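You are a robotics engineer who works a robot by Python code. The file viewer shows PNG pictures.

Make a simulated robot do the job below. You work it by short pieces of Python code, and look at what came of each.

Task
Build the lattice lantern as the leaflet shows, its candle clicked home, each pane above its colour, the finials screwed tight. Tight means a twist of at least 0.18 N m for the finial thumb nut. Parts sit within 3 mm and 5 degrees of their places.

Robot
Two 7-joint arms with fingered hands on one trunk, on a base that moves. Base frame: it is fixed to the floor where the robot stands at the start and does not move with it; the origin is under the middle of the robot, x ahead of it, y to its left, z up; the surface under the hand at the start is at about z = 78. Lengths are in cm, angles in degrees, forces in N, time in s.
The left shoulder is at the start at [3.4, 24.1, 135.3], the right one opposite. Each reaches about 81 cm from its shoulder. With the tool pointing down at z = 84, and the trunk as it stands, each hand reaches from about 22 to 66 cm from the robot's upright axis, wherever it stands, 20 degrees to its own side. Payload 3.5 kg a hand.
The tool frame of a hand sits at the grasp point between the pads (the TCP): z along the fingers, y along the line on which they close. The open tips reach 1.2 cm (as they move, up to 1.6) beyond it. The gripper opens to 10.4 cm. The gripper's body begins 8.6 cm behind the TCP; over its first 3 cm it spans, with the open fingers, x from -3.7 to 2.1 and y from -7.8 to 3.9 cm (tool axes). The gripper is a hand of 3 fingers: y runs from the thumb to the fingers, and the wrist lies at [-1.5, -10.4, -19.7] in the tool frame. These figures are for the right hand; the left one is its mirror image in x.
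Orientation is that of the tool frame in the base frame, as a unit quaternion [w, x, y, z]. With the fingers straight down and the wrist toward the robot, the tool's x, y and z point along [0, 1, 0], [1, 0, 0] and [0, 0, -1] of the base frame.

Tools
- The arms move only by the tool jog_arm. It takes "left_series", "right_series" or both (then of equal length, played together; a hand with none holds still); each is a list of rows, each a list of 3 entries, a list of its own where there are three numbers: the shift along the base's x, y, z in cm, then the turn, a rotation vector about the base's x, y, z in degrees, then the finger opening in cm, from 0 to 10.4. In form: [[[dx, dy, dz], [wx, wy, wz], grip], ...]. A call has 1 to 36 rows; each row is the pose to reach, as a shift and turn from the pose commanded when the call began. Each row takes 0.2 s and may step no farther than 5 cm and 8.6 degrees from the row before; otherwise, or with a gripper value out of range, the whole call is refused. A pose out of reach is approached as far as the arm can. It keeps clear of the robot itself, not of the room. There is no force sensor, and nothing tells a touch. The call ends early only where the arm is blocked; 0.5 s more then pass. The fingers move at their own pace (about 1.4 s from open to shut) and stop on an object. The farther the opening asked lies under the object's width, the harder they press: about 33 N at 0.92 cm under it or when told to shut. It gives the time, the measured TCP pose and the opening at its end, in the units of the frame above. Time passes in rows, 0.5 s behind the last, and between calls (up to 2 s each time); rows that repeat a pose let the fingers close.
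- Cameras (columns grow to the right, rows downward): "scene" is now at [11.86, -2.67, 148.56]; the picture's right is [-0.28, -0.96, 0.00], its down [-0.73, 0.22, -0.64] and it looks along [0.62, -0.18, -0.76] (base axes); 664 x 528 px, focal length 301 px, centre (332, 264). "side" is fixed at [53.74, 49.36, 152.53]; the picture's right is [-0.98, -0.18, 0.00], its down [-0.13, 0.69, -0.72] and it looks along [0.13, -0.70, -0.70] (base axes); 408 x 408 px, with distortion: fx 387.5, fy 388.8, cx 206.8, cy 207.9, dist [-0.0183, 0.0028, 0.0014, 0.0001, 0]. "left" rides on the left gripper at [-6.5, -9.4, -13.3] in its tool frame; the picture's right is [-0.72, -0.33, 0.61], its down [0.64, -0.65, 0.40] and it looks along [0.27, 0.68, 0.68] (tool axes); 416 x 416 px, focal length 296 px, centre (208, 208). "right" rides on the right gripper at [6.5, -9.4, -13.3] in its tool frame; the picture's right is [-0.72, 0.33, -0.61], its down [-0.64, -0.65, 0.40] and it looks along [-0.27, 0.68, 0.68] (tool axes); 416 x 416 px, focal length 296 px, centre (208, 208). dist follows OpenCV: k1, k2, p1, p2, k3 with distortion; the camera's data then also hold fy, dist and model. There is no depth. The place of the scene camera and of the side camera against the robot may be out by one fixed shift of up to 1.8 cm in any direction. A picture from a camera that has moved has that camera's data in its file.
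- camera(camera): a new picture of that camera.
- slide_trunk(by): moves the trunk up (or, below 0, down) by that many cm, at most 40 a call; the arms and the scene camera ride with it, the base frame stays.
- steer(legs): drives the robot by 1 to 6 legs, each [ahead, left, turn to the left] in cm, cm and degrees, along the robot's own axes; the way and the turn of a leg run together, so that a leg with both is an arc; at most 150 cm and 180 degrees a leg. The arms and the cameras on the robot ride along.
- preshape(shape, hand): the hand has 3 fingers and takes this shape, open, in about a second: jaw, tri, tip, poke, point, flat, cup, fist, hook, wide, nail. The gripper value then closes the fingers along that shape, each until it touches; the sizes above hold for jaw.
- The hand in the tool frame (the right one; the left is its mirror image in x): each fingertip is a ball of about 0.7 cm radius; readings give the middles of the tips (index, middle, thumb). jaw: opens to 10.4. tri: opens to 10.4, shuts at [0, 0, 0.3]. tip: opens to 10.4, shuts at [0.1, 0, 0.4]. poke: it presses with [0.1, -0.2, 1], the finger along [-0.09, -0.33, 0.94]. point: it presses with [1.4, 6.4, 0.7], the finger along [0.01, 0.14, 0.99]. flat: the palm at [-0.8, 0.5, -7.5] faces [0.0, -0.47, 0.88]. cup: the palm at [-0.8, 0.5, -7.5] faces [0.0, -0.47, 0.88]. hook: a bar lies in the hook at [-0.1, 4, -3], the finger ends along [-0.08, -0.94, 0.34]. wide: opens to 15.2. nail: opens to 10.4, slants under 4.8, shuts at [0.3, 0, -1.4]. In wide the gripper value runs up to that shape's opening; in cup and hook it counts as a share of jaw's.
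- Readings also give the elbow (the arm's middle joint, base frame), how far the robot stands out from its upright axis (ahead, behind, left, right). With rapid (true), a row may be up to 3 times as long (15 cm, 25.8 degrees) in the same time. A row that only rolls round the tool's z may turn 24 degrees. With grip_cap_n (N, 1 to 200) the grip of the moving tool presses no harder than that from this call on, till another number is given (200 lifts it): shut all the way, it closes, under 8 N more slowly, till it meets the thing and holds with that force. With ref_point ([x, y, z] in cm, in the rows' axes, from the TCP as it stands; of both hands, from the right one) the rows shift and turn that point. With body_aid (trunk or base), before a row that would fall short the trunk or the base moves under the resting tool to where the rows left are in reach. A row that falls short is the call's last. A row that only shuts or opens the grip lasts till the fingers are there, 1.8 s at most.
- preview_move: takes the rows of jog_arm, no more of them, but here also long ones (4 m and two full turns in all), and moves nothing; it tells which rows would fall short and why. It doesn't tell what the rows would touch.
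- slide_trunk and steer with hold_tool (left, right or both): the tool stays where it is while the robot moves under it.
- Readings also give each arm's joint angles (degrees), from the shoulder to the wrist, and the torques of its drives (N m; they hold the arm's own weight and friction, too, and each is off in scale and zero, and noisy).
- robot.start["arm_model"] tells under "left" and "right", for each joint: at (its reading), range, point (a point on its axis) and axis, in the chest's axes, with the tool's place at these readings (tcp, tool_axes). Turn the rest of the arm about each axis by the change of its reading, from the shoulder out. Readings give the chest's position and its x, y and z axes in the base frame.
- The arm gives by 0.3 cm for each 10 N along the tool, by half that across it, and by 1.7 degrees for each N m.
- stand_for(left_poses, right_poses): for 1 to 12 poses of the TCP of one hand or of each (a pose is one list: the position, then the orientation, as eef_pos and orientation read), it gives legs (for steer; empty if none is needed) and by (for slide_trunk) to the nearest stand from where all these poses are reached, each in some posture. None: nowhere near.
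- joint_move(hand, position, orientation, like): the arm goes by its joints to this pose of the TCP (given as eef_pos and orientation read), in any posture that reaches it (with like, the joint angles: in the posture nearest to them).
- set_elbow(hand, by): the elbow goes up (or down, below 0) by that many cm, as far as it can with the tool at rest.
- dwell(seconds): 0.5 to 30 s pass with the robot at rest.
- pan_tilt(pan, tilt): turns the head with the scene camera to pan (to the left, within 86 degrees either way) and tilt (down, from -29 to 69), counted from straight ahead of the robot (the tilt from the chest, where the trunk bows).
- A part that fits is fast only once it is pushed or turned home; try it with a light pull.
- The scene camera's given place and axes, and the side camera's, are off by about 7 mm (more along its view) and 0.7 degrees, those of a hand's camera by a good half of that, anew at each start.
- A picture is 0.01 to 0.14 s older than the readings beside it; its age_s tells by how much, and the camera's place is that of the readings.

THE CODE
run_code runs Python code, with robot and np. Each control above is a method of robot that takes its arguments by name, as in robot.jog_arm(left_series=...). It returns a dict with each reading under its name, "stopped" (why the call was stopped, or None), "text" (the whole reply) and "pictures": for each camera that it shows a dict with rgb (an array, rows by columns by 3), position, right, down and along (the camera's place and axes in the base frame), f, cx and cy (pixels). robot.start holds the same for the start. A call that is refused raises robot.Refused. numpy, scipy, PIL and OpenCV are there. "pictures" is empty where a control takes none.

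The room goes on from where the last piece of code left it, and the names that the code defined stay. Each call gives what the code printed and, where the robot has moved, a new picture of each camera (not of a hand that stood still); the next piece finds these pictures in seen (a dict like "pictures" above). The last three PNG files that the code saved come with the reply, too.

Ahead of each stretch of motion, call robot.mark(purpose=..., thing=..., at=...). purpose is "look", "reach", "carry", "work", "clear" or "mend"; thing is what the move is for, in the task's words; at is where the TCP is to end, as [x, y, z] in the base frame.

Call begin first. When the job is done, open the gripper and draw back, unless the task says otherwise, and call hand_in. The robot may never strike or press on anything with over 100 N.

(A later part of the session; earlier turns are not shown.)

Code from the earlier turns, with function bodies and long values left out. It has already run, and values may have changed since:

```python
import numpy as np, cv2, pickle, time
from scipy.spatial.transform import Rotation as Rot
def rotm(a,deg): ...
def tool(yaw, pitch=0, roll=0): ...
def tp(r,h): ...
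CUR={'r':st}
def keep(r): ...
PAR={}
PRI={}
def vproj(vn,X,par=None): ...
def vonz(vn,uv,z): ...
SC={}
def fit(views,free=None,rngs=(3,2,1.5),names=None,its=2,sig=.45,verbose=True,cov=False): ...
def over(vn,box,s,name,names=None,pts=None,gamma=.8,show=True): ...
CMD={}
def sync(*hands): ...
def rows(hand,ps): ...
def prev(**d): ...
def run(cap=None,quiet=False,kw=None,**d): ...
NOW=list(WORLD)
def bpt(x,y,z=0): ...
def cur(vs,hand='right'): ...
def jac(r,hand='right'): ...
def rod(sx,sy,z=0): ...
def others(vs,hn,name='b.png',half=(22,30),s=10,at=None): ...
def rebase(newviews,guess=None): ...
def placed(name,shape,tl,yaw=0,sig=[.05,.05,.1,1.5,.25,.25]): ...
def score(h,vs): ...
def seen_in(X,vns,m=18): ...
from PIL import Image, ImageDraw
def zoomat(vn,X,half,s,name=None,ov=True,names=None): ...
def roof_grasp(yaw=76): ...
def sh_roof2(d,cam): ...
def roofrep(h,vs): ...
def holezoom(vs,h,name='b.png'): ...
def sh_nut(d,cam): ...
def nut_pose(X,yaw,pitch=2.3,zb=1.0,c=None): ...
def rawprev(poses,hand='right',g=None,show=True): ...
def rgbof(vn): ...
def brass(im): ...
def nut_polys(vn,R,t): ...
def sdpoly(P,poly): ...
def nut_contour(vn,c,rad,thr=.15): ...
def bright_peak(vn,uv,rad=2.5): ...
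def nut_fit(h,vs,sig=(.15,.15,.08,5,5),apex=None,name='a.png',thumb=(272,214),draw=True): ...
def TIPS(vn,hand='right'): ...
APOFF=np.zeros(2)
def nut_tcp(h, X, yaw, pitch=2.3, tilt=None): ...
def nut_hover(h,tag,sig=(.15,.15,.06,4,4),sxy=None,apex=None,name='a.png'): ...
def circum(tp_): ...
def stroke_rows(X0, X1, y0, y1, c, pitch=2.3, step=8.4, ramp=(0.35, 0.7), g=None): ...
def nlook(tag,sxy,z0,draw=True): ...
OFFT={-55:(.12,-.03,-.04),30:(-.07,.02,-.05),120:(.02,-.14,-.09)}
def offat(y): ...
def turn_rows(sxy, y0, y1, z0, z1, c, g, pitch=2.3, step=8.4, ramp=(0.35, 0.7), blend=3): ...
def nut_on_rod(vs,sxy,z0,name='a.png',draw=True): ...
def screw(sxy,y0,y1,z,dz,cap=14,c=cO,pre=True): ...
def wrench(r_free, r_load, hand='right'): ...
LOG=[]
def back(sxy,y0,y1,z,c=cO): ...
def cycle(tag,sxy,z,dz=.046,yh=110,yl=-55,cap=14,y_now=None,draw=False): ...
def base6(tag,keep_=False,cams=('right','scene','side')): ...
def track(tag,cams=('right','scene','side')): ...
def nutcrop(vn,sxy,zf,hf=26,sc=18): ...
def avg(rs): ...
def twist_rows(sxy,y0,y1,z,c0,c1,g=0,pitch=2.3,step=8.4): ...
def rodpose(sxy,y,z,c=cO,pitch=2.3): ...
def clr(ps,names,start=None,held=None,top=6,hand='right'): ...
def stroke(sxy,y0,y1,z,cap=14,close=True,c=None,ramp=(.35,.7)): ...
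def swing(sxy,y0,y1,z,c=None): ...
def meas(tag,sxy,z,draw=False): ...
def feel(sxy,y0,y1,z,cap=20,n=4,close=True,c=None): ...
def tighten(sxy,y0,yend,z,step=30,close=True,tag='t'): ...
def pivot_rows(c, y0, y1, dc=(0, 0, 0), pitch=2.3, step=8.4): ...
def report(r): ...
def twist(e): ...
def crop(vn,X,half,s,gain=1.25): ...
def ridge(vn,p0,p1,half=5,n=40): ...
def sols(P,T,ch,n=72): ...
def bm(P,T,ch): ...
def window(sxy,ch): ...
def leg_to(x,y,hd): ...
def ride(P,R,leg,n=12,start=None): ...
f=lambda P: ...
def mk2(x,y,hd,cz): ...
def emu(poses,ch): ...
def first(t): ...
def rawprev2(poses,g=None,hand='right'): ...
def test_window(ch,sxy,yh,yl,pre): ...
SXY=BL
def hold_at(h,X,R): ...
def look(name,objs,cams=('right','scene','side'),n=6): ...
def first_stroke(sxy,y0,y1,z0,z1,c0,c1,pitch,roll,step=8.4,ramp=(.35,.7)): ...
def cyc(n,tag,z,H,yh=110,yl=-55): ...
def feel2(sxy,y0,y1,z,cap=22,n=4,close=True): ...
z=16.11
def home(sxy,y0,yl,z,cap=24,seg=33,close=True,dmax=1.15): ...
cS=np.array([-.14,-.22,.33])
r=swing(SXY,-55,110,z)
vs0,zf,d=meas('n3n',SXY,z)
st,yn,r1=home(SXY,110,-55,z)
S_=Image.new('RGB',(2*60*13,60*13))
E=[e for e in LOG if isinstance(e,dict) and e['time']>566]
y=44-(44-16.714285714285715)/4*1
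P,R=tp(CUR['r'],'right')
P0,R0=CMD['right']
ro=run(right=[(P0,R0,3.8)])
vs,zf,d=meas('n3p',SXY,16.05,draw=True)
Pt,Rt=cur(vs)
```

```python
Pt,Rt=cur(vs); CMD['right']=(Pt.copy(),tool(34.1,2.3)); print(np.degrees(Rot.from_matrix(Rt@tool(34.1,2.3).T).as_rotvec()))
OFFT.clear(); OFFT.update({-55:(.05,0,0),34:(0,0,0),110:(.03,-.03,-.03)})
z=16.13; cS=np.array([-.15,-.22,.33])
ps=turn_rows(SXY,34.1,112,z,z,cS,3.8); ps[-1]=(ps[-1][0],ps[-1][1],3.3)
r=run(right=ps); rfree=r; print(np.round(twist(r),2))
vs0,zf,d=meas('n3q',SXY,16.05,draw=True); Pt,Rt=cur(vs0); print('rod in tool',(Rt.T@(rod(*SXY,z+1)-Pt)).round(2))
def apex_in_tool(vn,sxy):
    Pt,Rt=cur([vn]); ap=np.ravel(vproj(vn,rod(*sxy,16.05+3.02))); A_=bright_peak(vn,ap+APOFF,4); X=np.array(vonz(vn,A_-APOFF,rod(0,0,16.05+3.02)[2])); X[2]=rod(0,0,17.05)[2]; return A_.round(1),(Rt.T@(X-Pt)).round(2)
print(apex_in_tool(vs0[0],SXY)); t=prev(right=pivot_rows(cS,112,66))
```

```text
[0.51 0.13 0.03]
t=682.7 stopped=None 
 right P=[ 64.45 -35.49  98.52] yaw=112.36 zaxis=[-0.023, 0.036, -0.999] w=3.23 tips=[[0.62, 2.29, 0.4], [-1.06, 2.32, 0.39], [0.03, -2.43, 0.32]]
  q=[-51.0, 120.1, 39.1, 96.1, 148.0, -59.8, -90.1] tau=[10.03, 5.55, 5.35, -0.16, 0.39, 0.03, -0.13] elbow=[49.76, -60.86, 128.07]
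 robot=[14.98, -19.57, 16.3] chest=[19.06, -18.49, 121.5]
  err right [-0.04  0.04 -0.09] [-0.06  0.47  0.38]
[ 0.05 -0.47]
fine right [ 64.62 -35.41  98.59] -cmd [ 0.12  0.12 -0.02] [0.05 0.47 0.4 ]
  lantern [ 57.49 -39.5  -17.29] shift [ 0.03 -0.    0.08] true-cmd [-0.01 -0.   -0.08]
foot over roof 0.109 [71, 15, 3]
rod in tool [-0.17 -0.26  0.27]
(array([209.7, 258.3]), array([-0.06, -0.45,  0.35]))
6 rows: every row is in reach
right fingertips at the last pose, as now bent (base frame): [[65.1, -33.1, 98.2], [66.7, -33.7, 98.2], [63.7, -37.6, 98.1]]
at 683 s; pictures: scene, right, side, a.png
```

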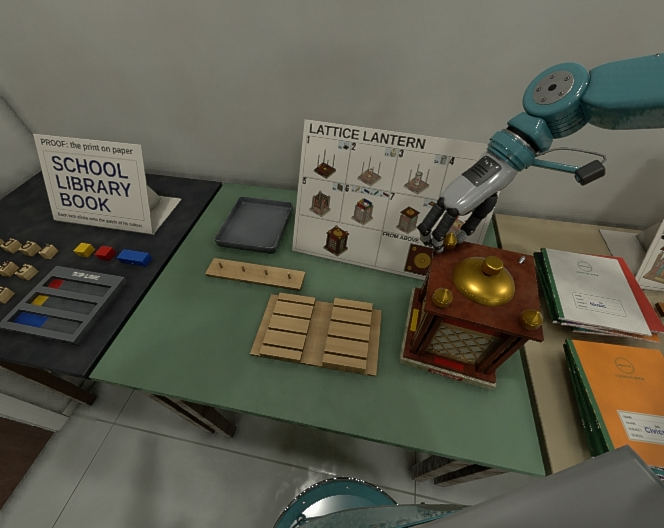

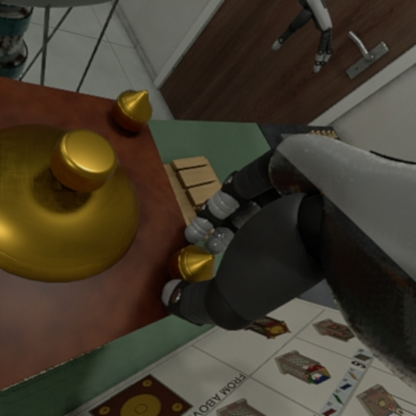

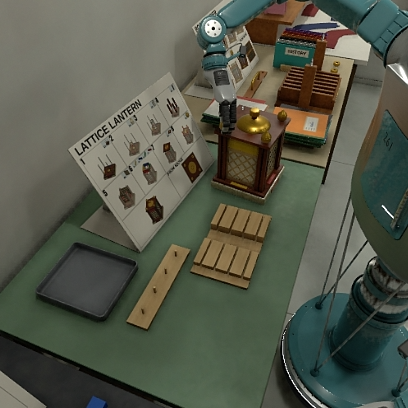

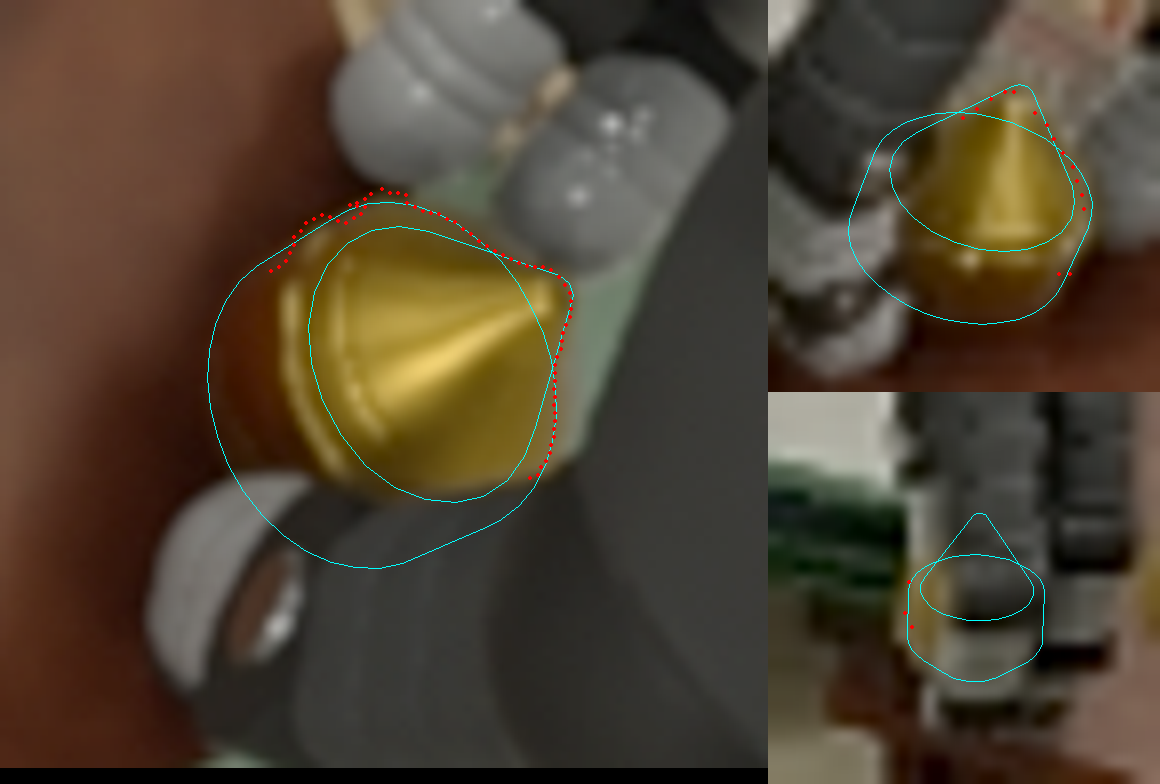

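```python
P0,R0=CMD['right']; robot.mark(purpose='work',thing='finial',at=P0.round(1).tolist())
rg=run(right=[(P0,R0,0),(P0,R0,0)],cap=27,quiet=True); cx,f,lag=report(rg); print(np.round(twist(rg),2))
if -.4<cx[0]<-.03:
    r1=run(right=pivot_rows([-.2,-.22,.33],112,70,dc=(-.06,0,0)),quiet=True); report(r1); print('twist, side',np.round(twist(r1),2),r1['right_joint angles'])
    vs=look('n3r',NOW)
    q=keep(robot.dwell(seconds=.5)); report(q); print(np.round(twist(q),2))
    P0,R0=CMD['right']; robot.mark(purpose='clear',thing='finial',at=P0.round(1).tolist())
    ro=run(right=[(P0,R0,4.0)],quiet=True); report(ro); print('opened',np.round(twist(ro),2))
    q=keep(robot.dwell(seconds=.5)); print('opened',np.round(twist(q),2))
vs1,d=track('n3s')
S_=Image.new('RGB',(3*60*9,60*9))
for i,vn in enumerate([vs0[0],vs[0],vs1[0]]): S_.paste(nutcrop(vn,SXY,16.05,30,9),(i*60*9,0))
S_.save('a.png')
```

```text
t 684.2 centre [-0.19 -0.29] [[0.95, 0.92, 0.34], [-1.12, 1.09, 0.39], [0.08, -1.93, 0.27]] lag [0.05 0.07 0.13] -0.09 [10.69, 4.11, 5.75, -0.66, 0.07, 0.44, -0.26] None
[ 0.01 -2.48]
  t 685.7 centre [0.08 0.86] [[0.59, 0.01, 0.29], [-0.91, 0.76, 0.31], [0.23, -0.12, -0.08]] lag [ 0.02  0.22 -0.02] 0.31 [8.32, 7.85, 3.02, -2.76, -0.98, 0.11, -0.38] None
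twist, side [ 0.05 -5.76] [-26.7, 116.3, 13.0, 116.9, 131.6, -25.1, -43.1]
fine right [ 64.63 -35.13  98.67] -cmd [0.05 0.23 0.06] [0.63 0.19 0.29]
  t 686.6 centre [-2.51 -1.63] [[0.43, -1.17, -0.29], [-0.62, 0.67, 0.51], [-0.21, 0.26, -0.3]] lag [-0.01  0.04 -0.04] 0.31 [8.47, 8.22, 4.77, -1.65, -0.4, 0.85, -0.21] None
[ 0.17 -4.33]
  t 687.7 centre [-0.29  0.02] [[0.59, 2.69, 0.43], [-1.11, 2.71, 0.44], [-0.02, -2.77, 0.34]] lag [-0.2  -0.01  0.06] 0.09 [7.8, 7.79, 5.03, -0.25, 0.14, 0.45, -0.11] None
opened [0.03 0.13]
opened [-0.09  0.48]
fine right [ 64.75 -35.48  98.61] -cmd [ 0.17 -0.12  0.  ] [0.49 0.27 0.16]
  lantern [ 57.61 -39.35 -16.76] shift [0.12 0.15 0.53] true-cmd [ 0.04 -0.05 -0.01]
at 689 s; pictures: scene, right, side, a.png
```

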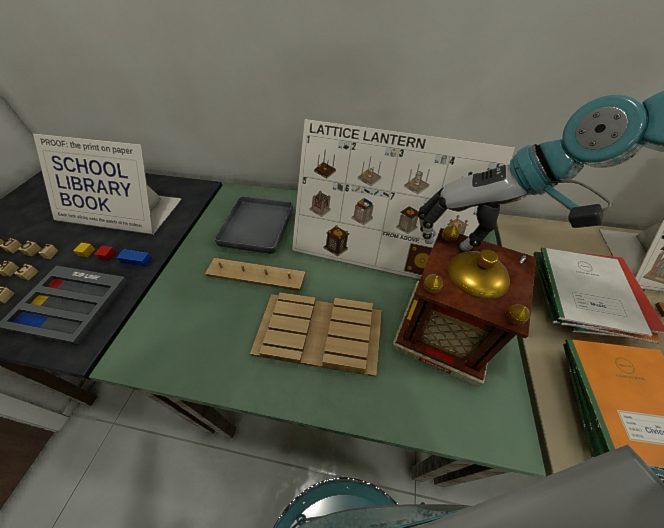

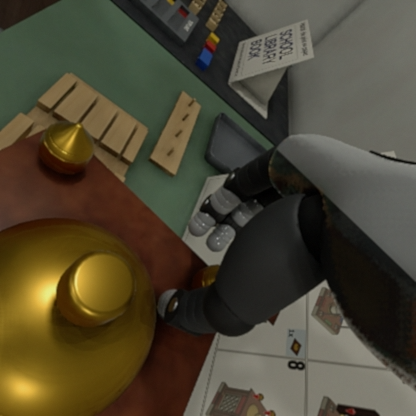

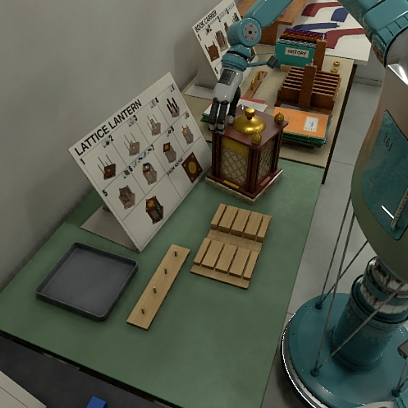

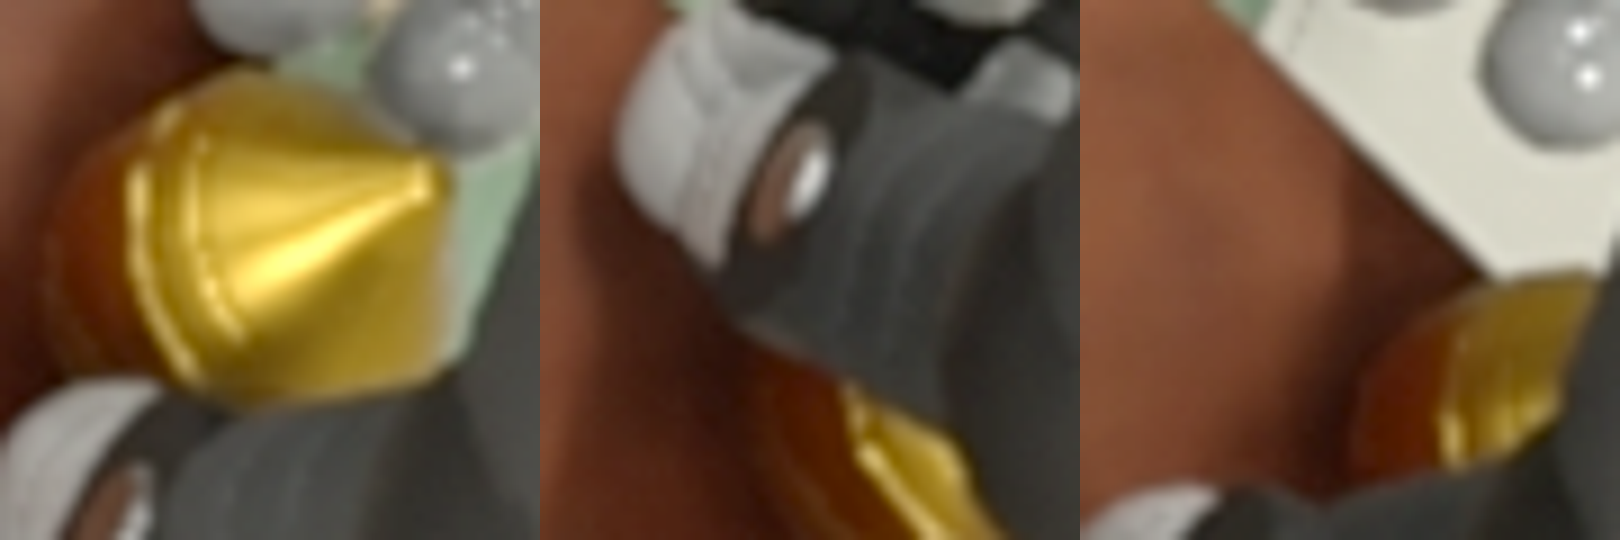

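```python
vs=look('n3t',NOW)
zt=rod(0,0,16.05+3.0)[2]
ap={}
for nm,p in (('FL',(434,275.5)),('FR',(526.5,305.5)),('BL',(454.5,226.5))):
    A_=bright_peak(vs[1],np.array(p,float),4); ap[nm]=np.array(vonz(vs[1],A_,zt))[:2]; print(nm,A_,ap[nm])
a_=PAR['d_base'][0]; L=np.array([[-a_,a_],[-a_,-a_],[a_,a_]]); Wp=np.array([ap['FL'],ap['FR'],ap['BL']])
Lc,Wc=L-L.mean(0),Wp-Wp.mean(0); th=np.arctan2((Lc[:,0]*Wc[:,1]-Lc[:,1]*Wc[:,0]).sum(),(Lc*Wc).sum()); c0=Wp.mean(0)-rotm([0,0,1],np.degrees(th))[:2,:2]@L.mean(0); print(c0,np.degrees(th))
placed('ND','nut',[a_,a_,16.04],0)
for v in vs: SC[v]=list(NOW)
b0=PAR['base'].copy(); pr0=PRI['base']; g0=b0.copy(); g0[:2]=c0; g0[3]=np.degrees(th); PAR['base']=g0.copy(); PRI['base']=(g0.copy(),np.array([1,1,1e-4,4,1e-4,1e-4]))
fit(vs,free=lambda k:k=='base' or k.startswith('adj'),rngs=(4,3,2.5,1.5,1.2)); b1=PAR['base'].copy(); print(b1.round(2)); PAR['base']=b0; PRI['base']=pr0; rebase(vs,b1)
fit(vs,free=lambda k:k.startswith('adj'),rngs=(2,1.5,1.2)); print('true-cmd',cur(vs)[0]-CMD['right'][0]); Pt,Rt=cur(vs); print('rod in tool',(Rt.T@(rod(*SXY,17.1)-Pt)).round(2))
_=over(vs[0],(0,100,300,416),3,'a.png'); others(vs,'RF',half=(75,90),s=5,at=bpt(0,0,9))
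```

```text
fine right [ 64.75 -35.48  98.61] -cmd [ 0.17 -0.12  0.  ] [0.48 0.26 0.17]
FL [436.1 278.9] [ 55.62 -31.19]
FR [524.9 307.8] [ 50.92 -41.74]
BL [456.4 224.2] [ 66.83 -36.91]
[ 58.64 -39.21] -26.82032654589478
{'n3t_right': (141, 0.19), 'n3t_scene': (577, 0.19), 'n3t_side': (673, 0.18)}
[ 58.74 -39.18  81.11 -26.02   0.     0.  ]
{'n3t_right': (140, 0.21), 'n3t_scene': (577, 0.19), 'n3t_side': (673, 0.18)}
true-cmd [ 0.06 -0.15 -0.06]
rod in tool [-2.07 -0.34  0.31]
at 689 s; pictures: a.png, b.png
```

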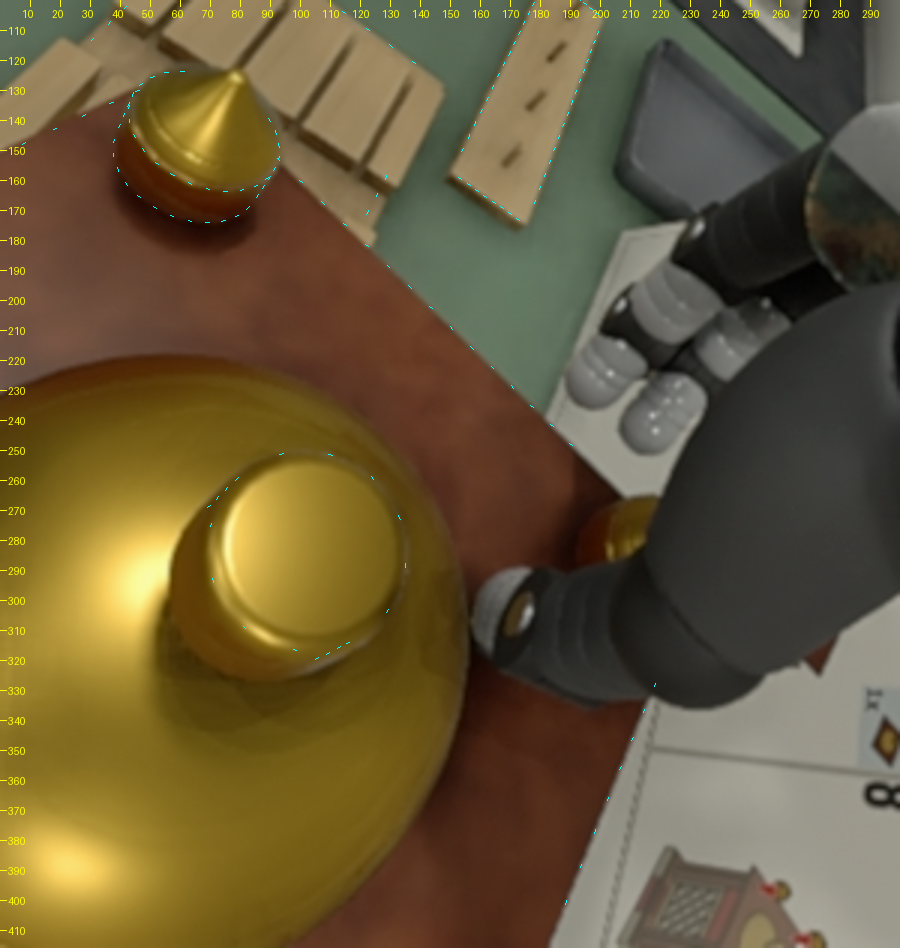

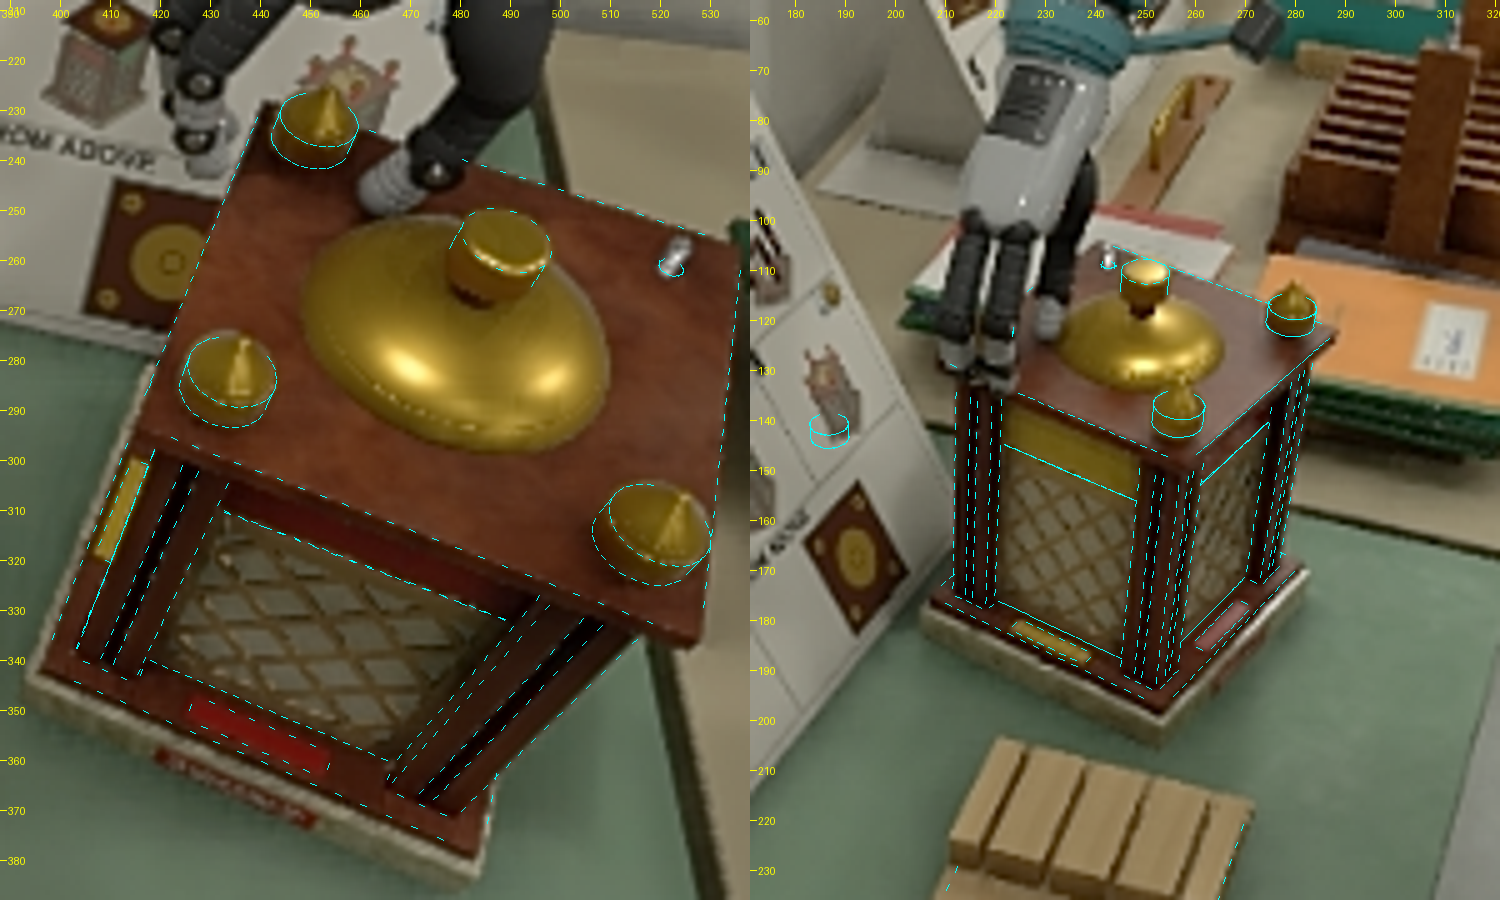

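```python
print({k:PAR[k][[0,1,3]].round(2).tolist() for k in PAR if k.startswith('base')})
A_,B_=rgbof('n3q_side').astype(float),rgbof('n3t_side').astype(float); B_*=np.median(A_)/np.median(B_)
D_=np.clip(np.abs(A_-B_).max(2)*4,0,255).astype(np.uint8); Image.fromarray(D_).resize((1020,1020),Image.BICUBIC).save('a.png')
for ys in ((100,130,110,88),(100,140,120,98),(40,10,-15,-35,-58)):
    print(ys,rawprev2([rodpose(SXY,y,16.1) for y in ys]).split('\n')[0][:300])
for ys in ((70,135),(70,-15)):
    ps=turn_rows(SXY,ys[0],ys[1],16.13,16.13,np.array([-.08,-.2,.33]),3.8,blend=4); ps[-1]=(ps[-1][0],ps[-1][1],3.3); print(len(ps),end=' '); clr(ps,[n for n in NOW if n!='base'],top=4)
    y=ys[1]; sv=CMD['right']; CMD['right']=ps[-1][:2]; p2=pivot_rows([-.08,-.2,.33],y,y-42,dc=(-.35,0,0)); CMD['right']=sv
    print(first(robot.preview_move(right_series=rows('right',ps+p2))['text']))
```

```text
{'base': [58.74, -39.18, -26.02], 'base0': [56.95, -39.61, -13.04], 'base1': [57.7, -39.37, -19.51], 'base2': [57.44, -39.41, -18.87], 'base3': [57.43, -39.45, -17.93], 'base4': [57.41, -39.42, -17.62], 'base5': [57.39, -39.43, -17.97], 'base6': [57.45, -39.45, -17.79], 'base7': [57.49, -39.5, -17.29], 'base8': [57.61, -39.35, -16.76]}
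(100, 130, 110, 88) every row is in reach
(100, 140, 120, 98) every row is in reach
(40, 10, -15, -35, -58) every row is in reach
10 clear: [('RF', (0.13, 'thumb', 1)), ('ND', (0.22, 'thumb', 3)), ('Q_BL', (1.29, 'thumb', 7)), ('PB', (1.33, 'thumb', 3))]
every row is in reach
13 clear: [('RF', (0.04, 'thumb', 1)), ('ND', (0.37, 'thumb', 6)), ('Q_BL', (1.29, 'thumb', 7)), ('PL', (1.32, 'thumb', 13))]
every row is in reach
at 689 s; pictures: scene, side, a.png
```

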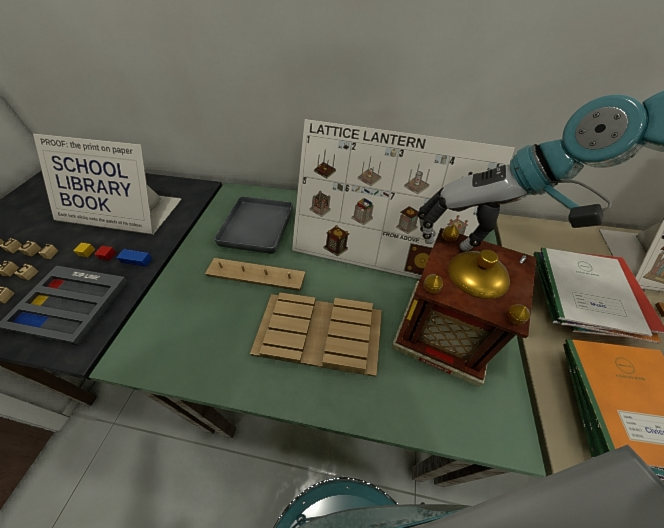

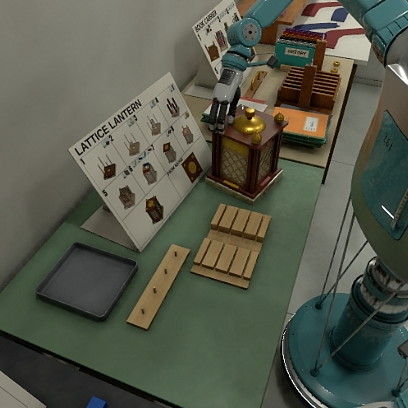

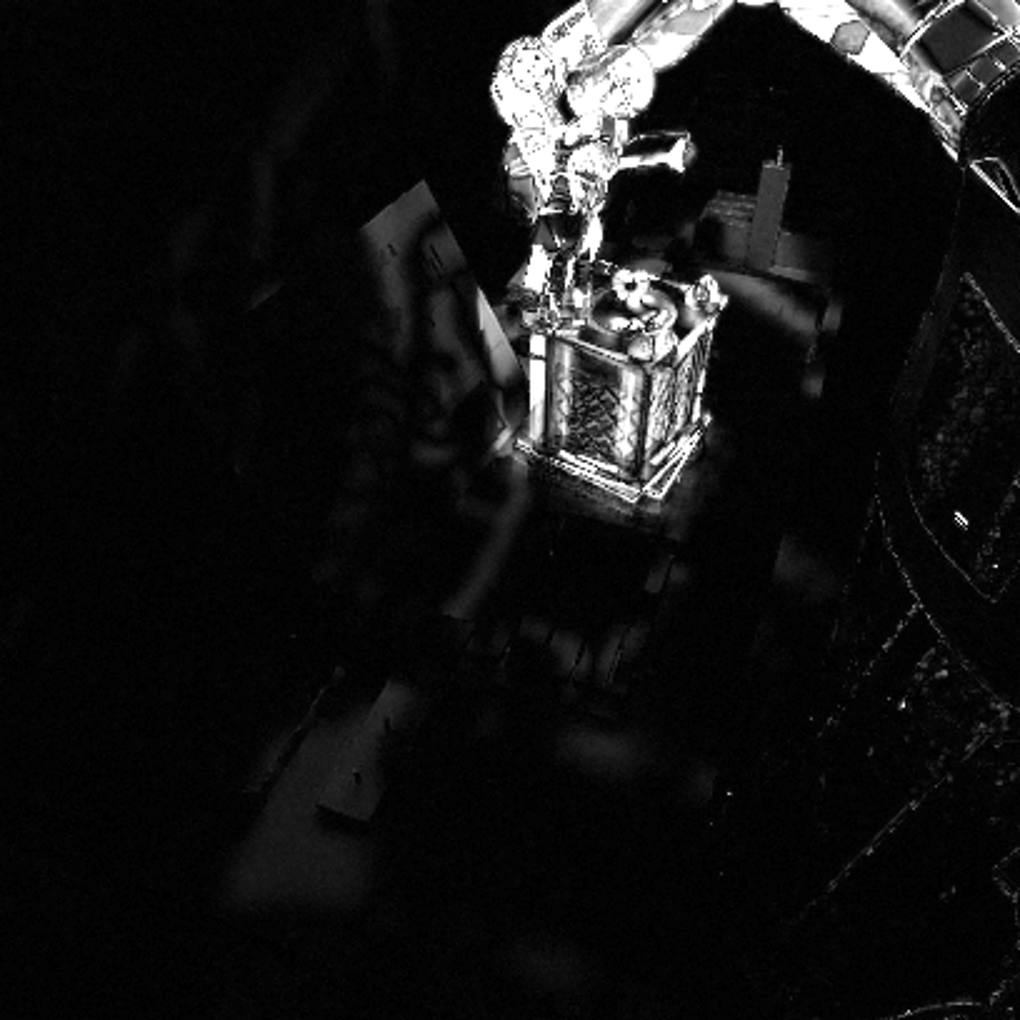

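```python
OFFT.update({70:(.05,-.12,-.04),110:(0,-.02,-.07),135:(0,-.02,-.07)}); z=16.15
ps=turn_rows(SXY,70,135,z,z,np.array([-.08,-.2,.33]),3.9,blend=2); ps[-1]=(ps[-1][0],ps[-1][1],3.3); clr(ps,[n for n in NOW if n!='base'],top=4)
robot.mark(purpose='mend',thing='finial',at=ps[-1][0].round(1).tolist())
r=run(right=ps); rfree=r; print(np.round(twist(r),2))
vs0,zf,d=meas('n3u',SXY,16.05,draw=True); Pt,Rt=cur(vs0); print('rod in tool',(Rt.T@(rod(*SXY,z+1)-Pt)).round(2)); print(apex_in_tool(vs0[0],SXY))
```

```text
clear: [('RF', (0.32, 'thumb', 1)), ('ND', (0.34, 'thumb', 3)), ('PB', (1.36, 'thumb', 2)), ('Q_BL', (1.37, 'thumb', 7))]
t=691.3 stopped=None 
 right P=[ 66.37 -36.43  98.61] yaw=135.16 zaxis=[-0.042, 0.028, -0.999] w=3.08 tips=[[0.62, 2.01, 0.26], [-1.07, 2.22, 0.23], [0.02, -1.89, 0.21]]
  q=[-60.3, 129.1, 46.1, 80.0, 149.7, -79.3, -110.7] tau=[10.93, 4.06, 5.1, -0.3, 0.61, -0.25, -0.15] elbow=[52.73, -56.4, 127.39]
 robot=[15.08, -19.38, 16.2] chest=[19.09, -18.38, 121.28]
  err right [ 0.08 -0.01 -0.06] [-0.01  0.77  0.19]
[ 0.01 -0.38]
fine right [ 66.45 -36.55  98.58] -cmd [ 0.15 -0.12 -0.08] [-0.09  0.86  0.21]
  lantern [ 58.74 -39.18 -26.02] shift [-0.   -0.01  0.02] true-cmd [ 0.03 -0.2  -0.1 ]
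foot over roof 0.110 [66, 5, 17]
rod in tool [-0.19 -0.05  0.3 ]
(array([209.2, 255.7]), array([-0.  , -0.31,  0.39]))
at 691 s; pictures: scene, right, side, a.png
```

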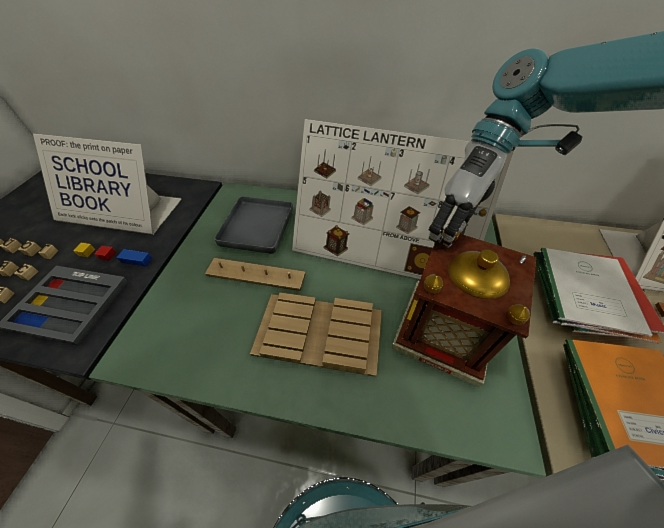

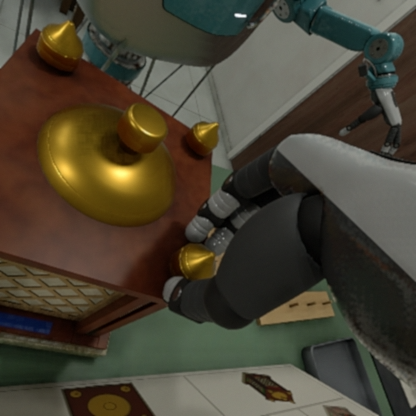

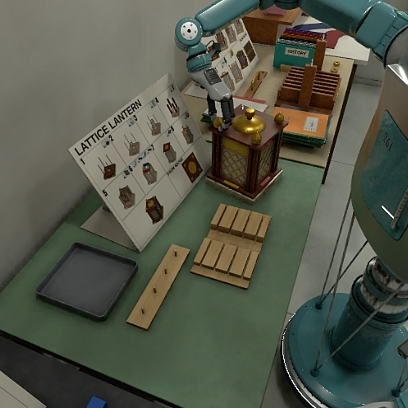

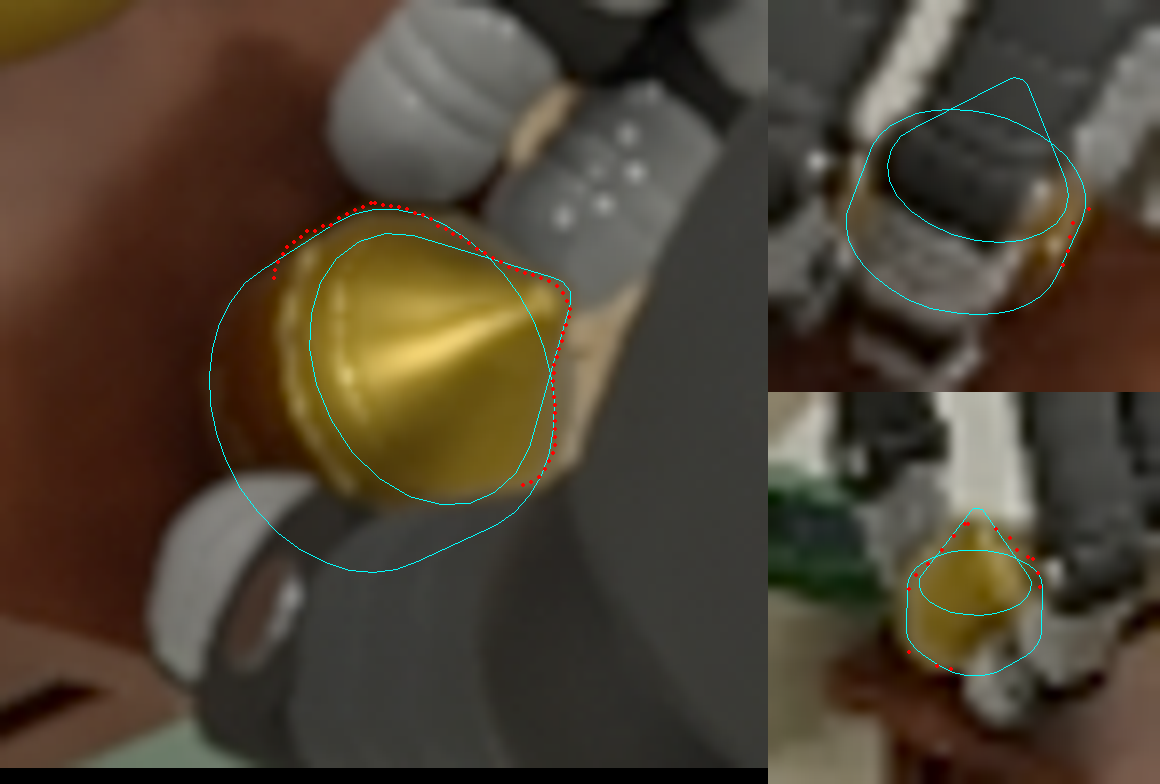

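```python
def final_twist(sxy,y0,ang=38,cap=22,dc0=-.3,tag='t'):
    P0,R0=CMD['right']; robot.mark(purpose='work',thing='finial',at=P0.round(1).tolist())
    rg=run(right=[(P0,R0,0),(P0,R0,0)],cap=cap,quiet=True); cx,f,lag=report(rg); T,F=twist(rg); print('  grip twist %.2f side %.1f'%(T,F))
    if not(-.4<cx[0]<.0): return None
    dc=dc0+np.clip(F*.03,-.1,.1)
    r1=run(right=pivot_rows([cx[0],cx[1],.33],y0,y0-ang,dc=(dc,0,0)),quiet=True); report(r1); print('  twist, side',np.round(twist(r1),2),r1['right_joint angles'])
    return r1
r1=final_twist(SXY,135)
vs,d=track('n3v')
S_=Image.new('RGB',(2*60*13,60*13))
for i,vn in enumerate([vs0[0],vs[0]]): S_.paste(nutcrop(vn,SXY,16.05,30,13),(i*60*13,0))
S_.save('a.png')
```

```text
t 692.9 centre [-0.23 -0.1 ] [[0.77, 1.29, 0.41], [-1.22, 1.3, 0.35], [0.03, -1.8, 0.27]] lag [-0.05 -0.01  0.09] -0.06 [12.97, 3.19, 5.25, -0.68, 0.27, -0.12, -0.21] None
  grip twist -0.03 side -0.6
  t 694.4 centre [-0.41 -0.21] [[0.73, 1.07, 0.38], [-1.22, 1.3, 0.35], [-0.86, -1.87, 0.17]] lag [-0.11 -0.04  0.1 ] 0.46 [10.05, 5.28, 6.99, -0.45, 1.1, 0.46, -0.01] None
  twist, side [ 0.16 -0.66] [-47.4, 116.0, 36.1, 98.8, 145.2, -51.6, -78.6]
fine right [ 66.06 -36.57  98.45] -cmd [ 0.09 -0.27 -0.21] [0.39 0.47 0.4 ]
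  lantern [ 58.74 -39.18 -26.02] shift [-0.   -0.01  0.08] true-cmd [ 0.07 -0.16 -0.19]
at 694 s; pictures: scene, right, side, a.png
```

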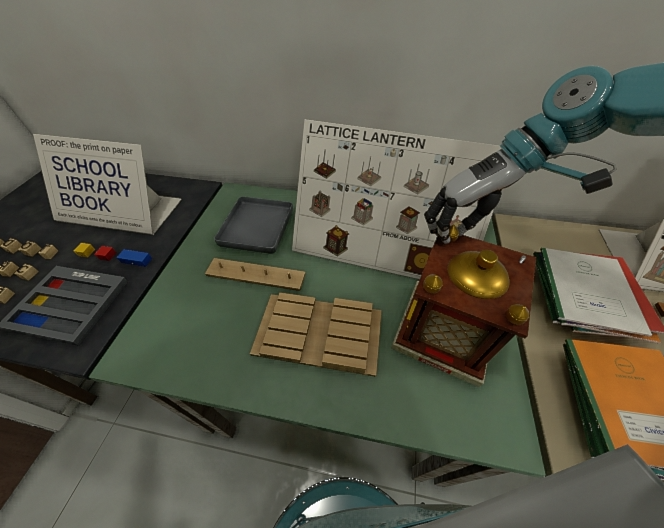

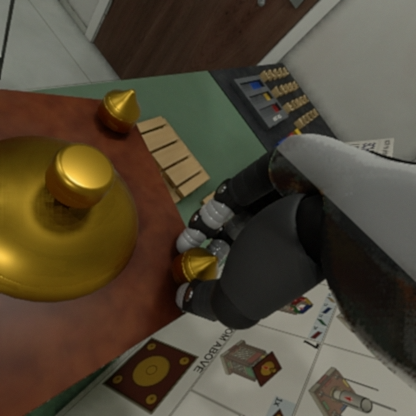

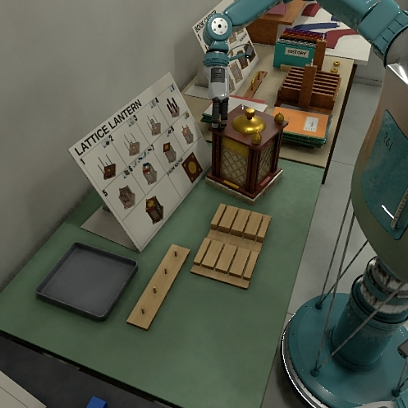

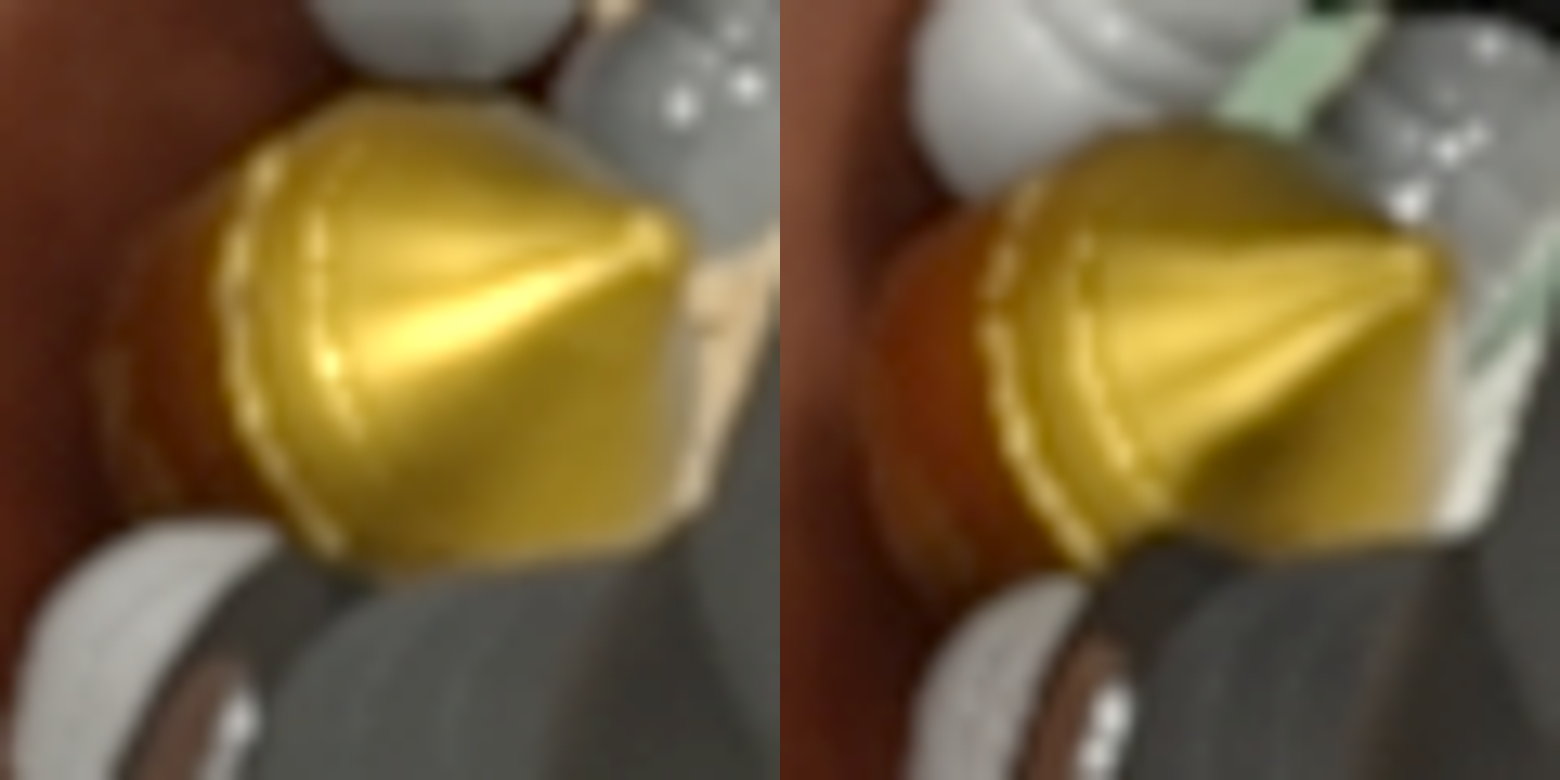

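```python
r2=run(right=pivot_rows([-.41,-.21,.33],97,80.3,dc=(0,0,0)),quiet=True); cx,f,lag=report(r2); print('  twist, side',np.round(twist(r2),2),r2['right_joint angles'])
vs2,d=track('n3w')
S_=Image.new('RGB',(2*60*13,60*13))
for i,vn in enumerate([vs[0],vs2[0]]): S_.paste(nutcrop(vn,SXY,16.05,30,13),(i*60*13,0))
S_.save('a.png')
```

```text
t 695.3 centre [-2.48 -4.11] [[0.44, 0.33, 0.19], [-1.06, 1.01, 0.52], [0.75, 0.11, -0.24]] lag [ 0.11  0.35 -0.05] 0.41 [8.96, 5.81, 3.81, -2.82, -1.02, 0.15, -0.37] None
  twist, side [-0.   -4.05] [-38.3, 112.9, 27.6, 107.8, 136.7, -38.4, -58.1]
fine right [ 66.07 -35.96  98.61] -cmd [ 0.04  0.22 -0.05] [0.6  0.44 0.4 ]
  lantern [ 59.07 -39.15 -27.75] shift [ 0.34  0.03 -1.73] true-cmd [ 0.09  0.3  -0.05]
at 696 s; pictures: scene, right, side, a.png
```

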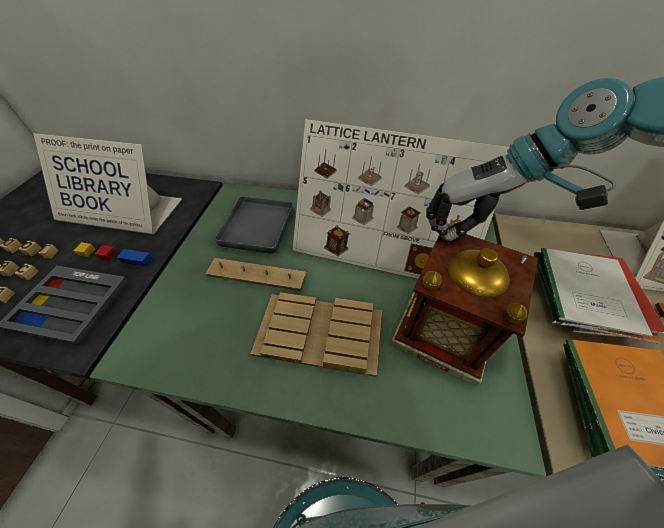

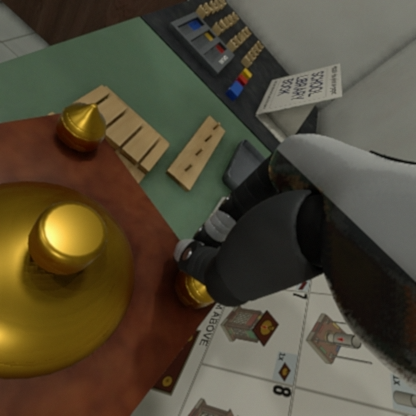

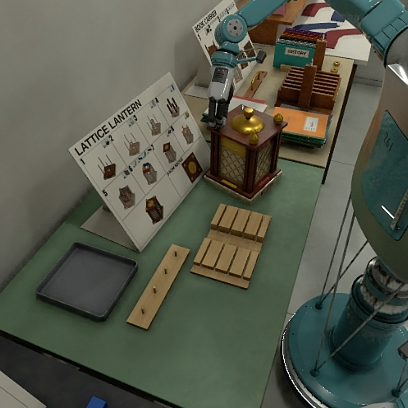

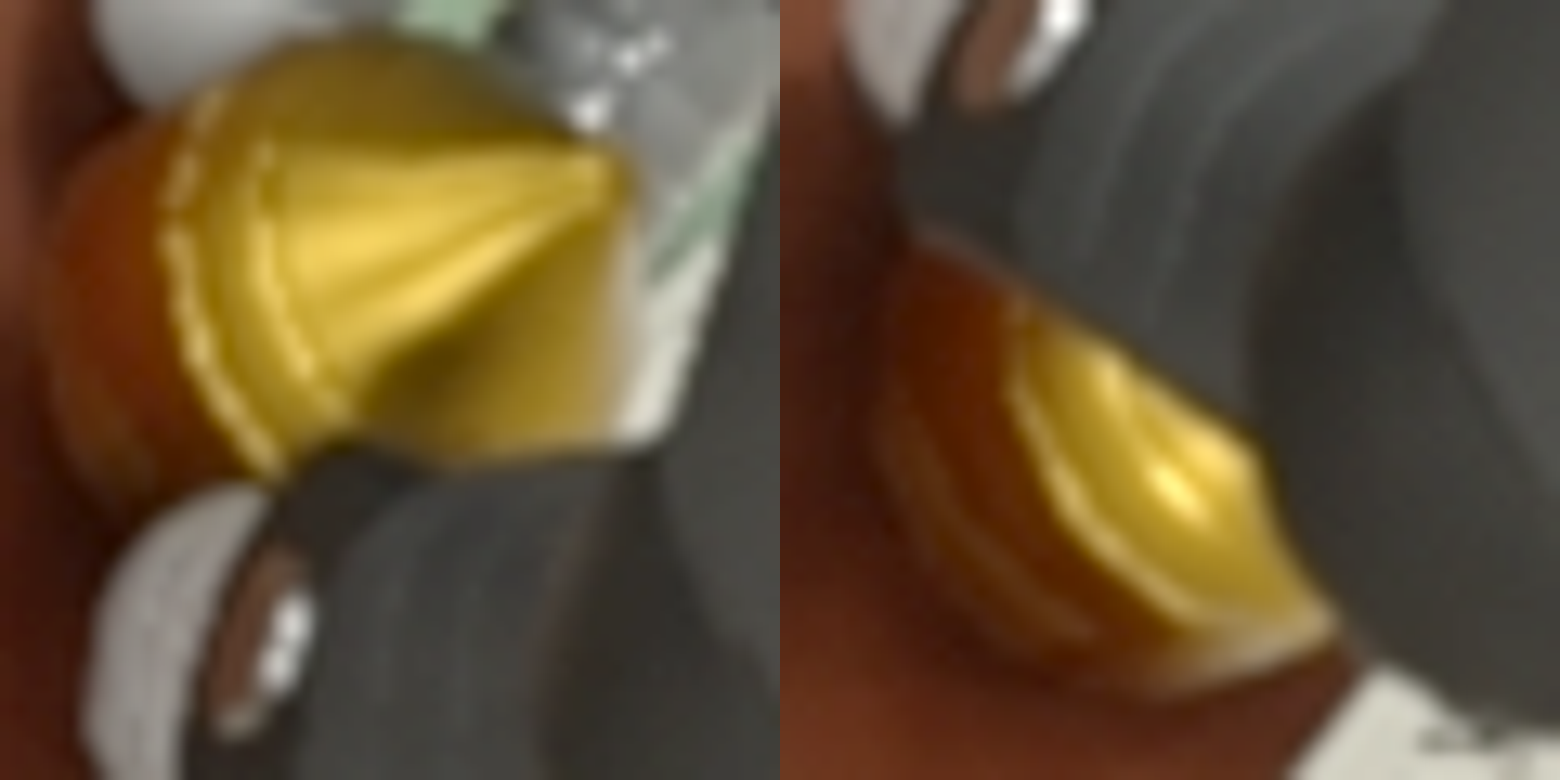

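```python
E=[e for e in LOG if isinstance(e,dict) and e['time']<280]
for e in E:
    P,R=tp(e,'right'); J=jac(e,'right'); tau=np.array(e['right_joint torques']); A=J[4:,3:]
    M=R.T@np.linalg.solve(A,tau[4:]) if abs(np.linalg.det(A))>.3 else np.zeros(3)
    if e['time']<75 or e['time']>235: print('%.1f'%e['time'],P,e['right_shape'],'w%.1f'%e['right_width'],e['right_fingertips'],tau[:4],'M',M.round(2))
```

```text
at 696 s; pictures: none, as the robot has not moved
```

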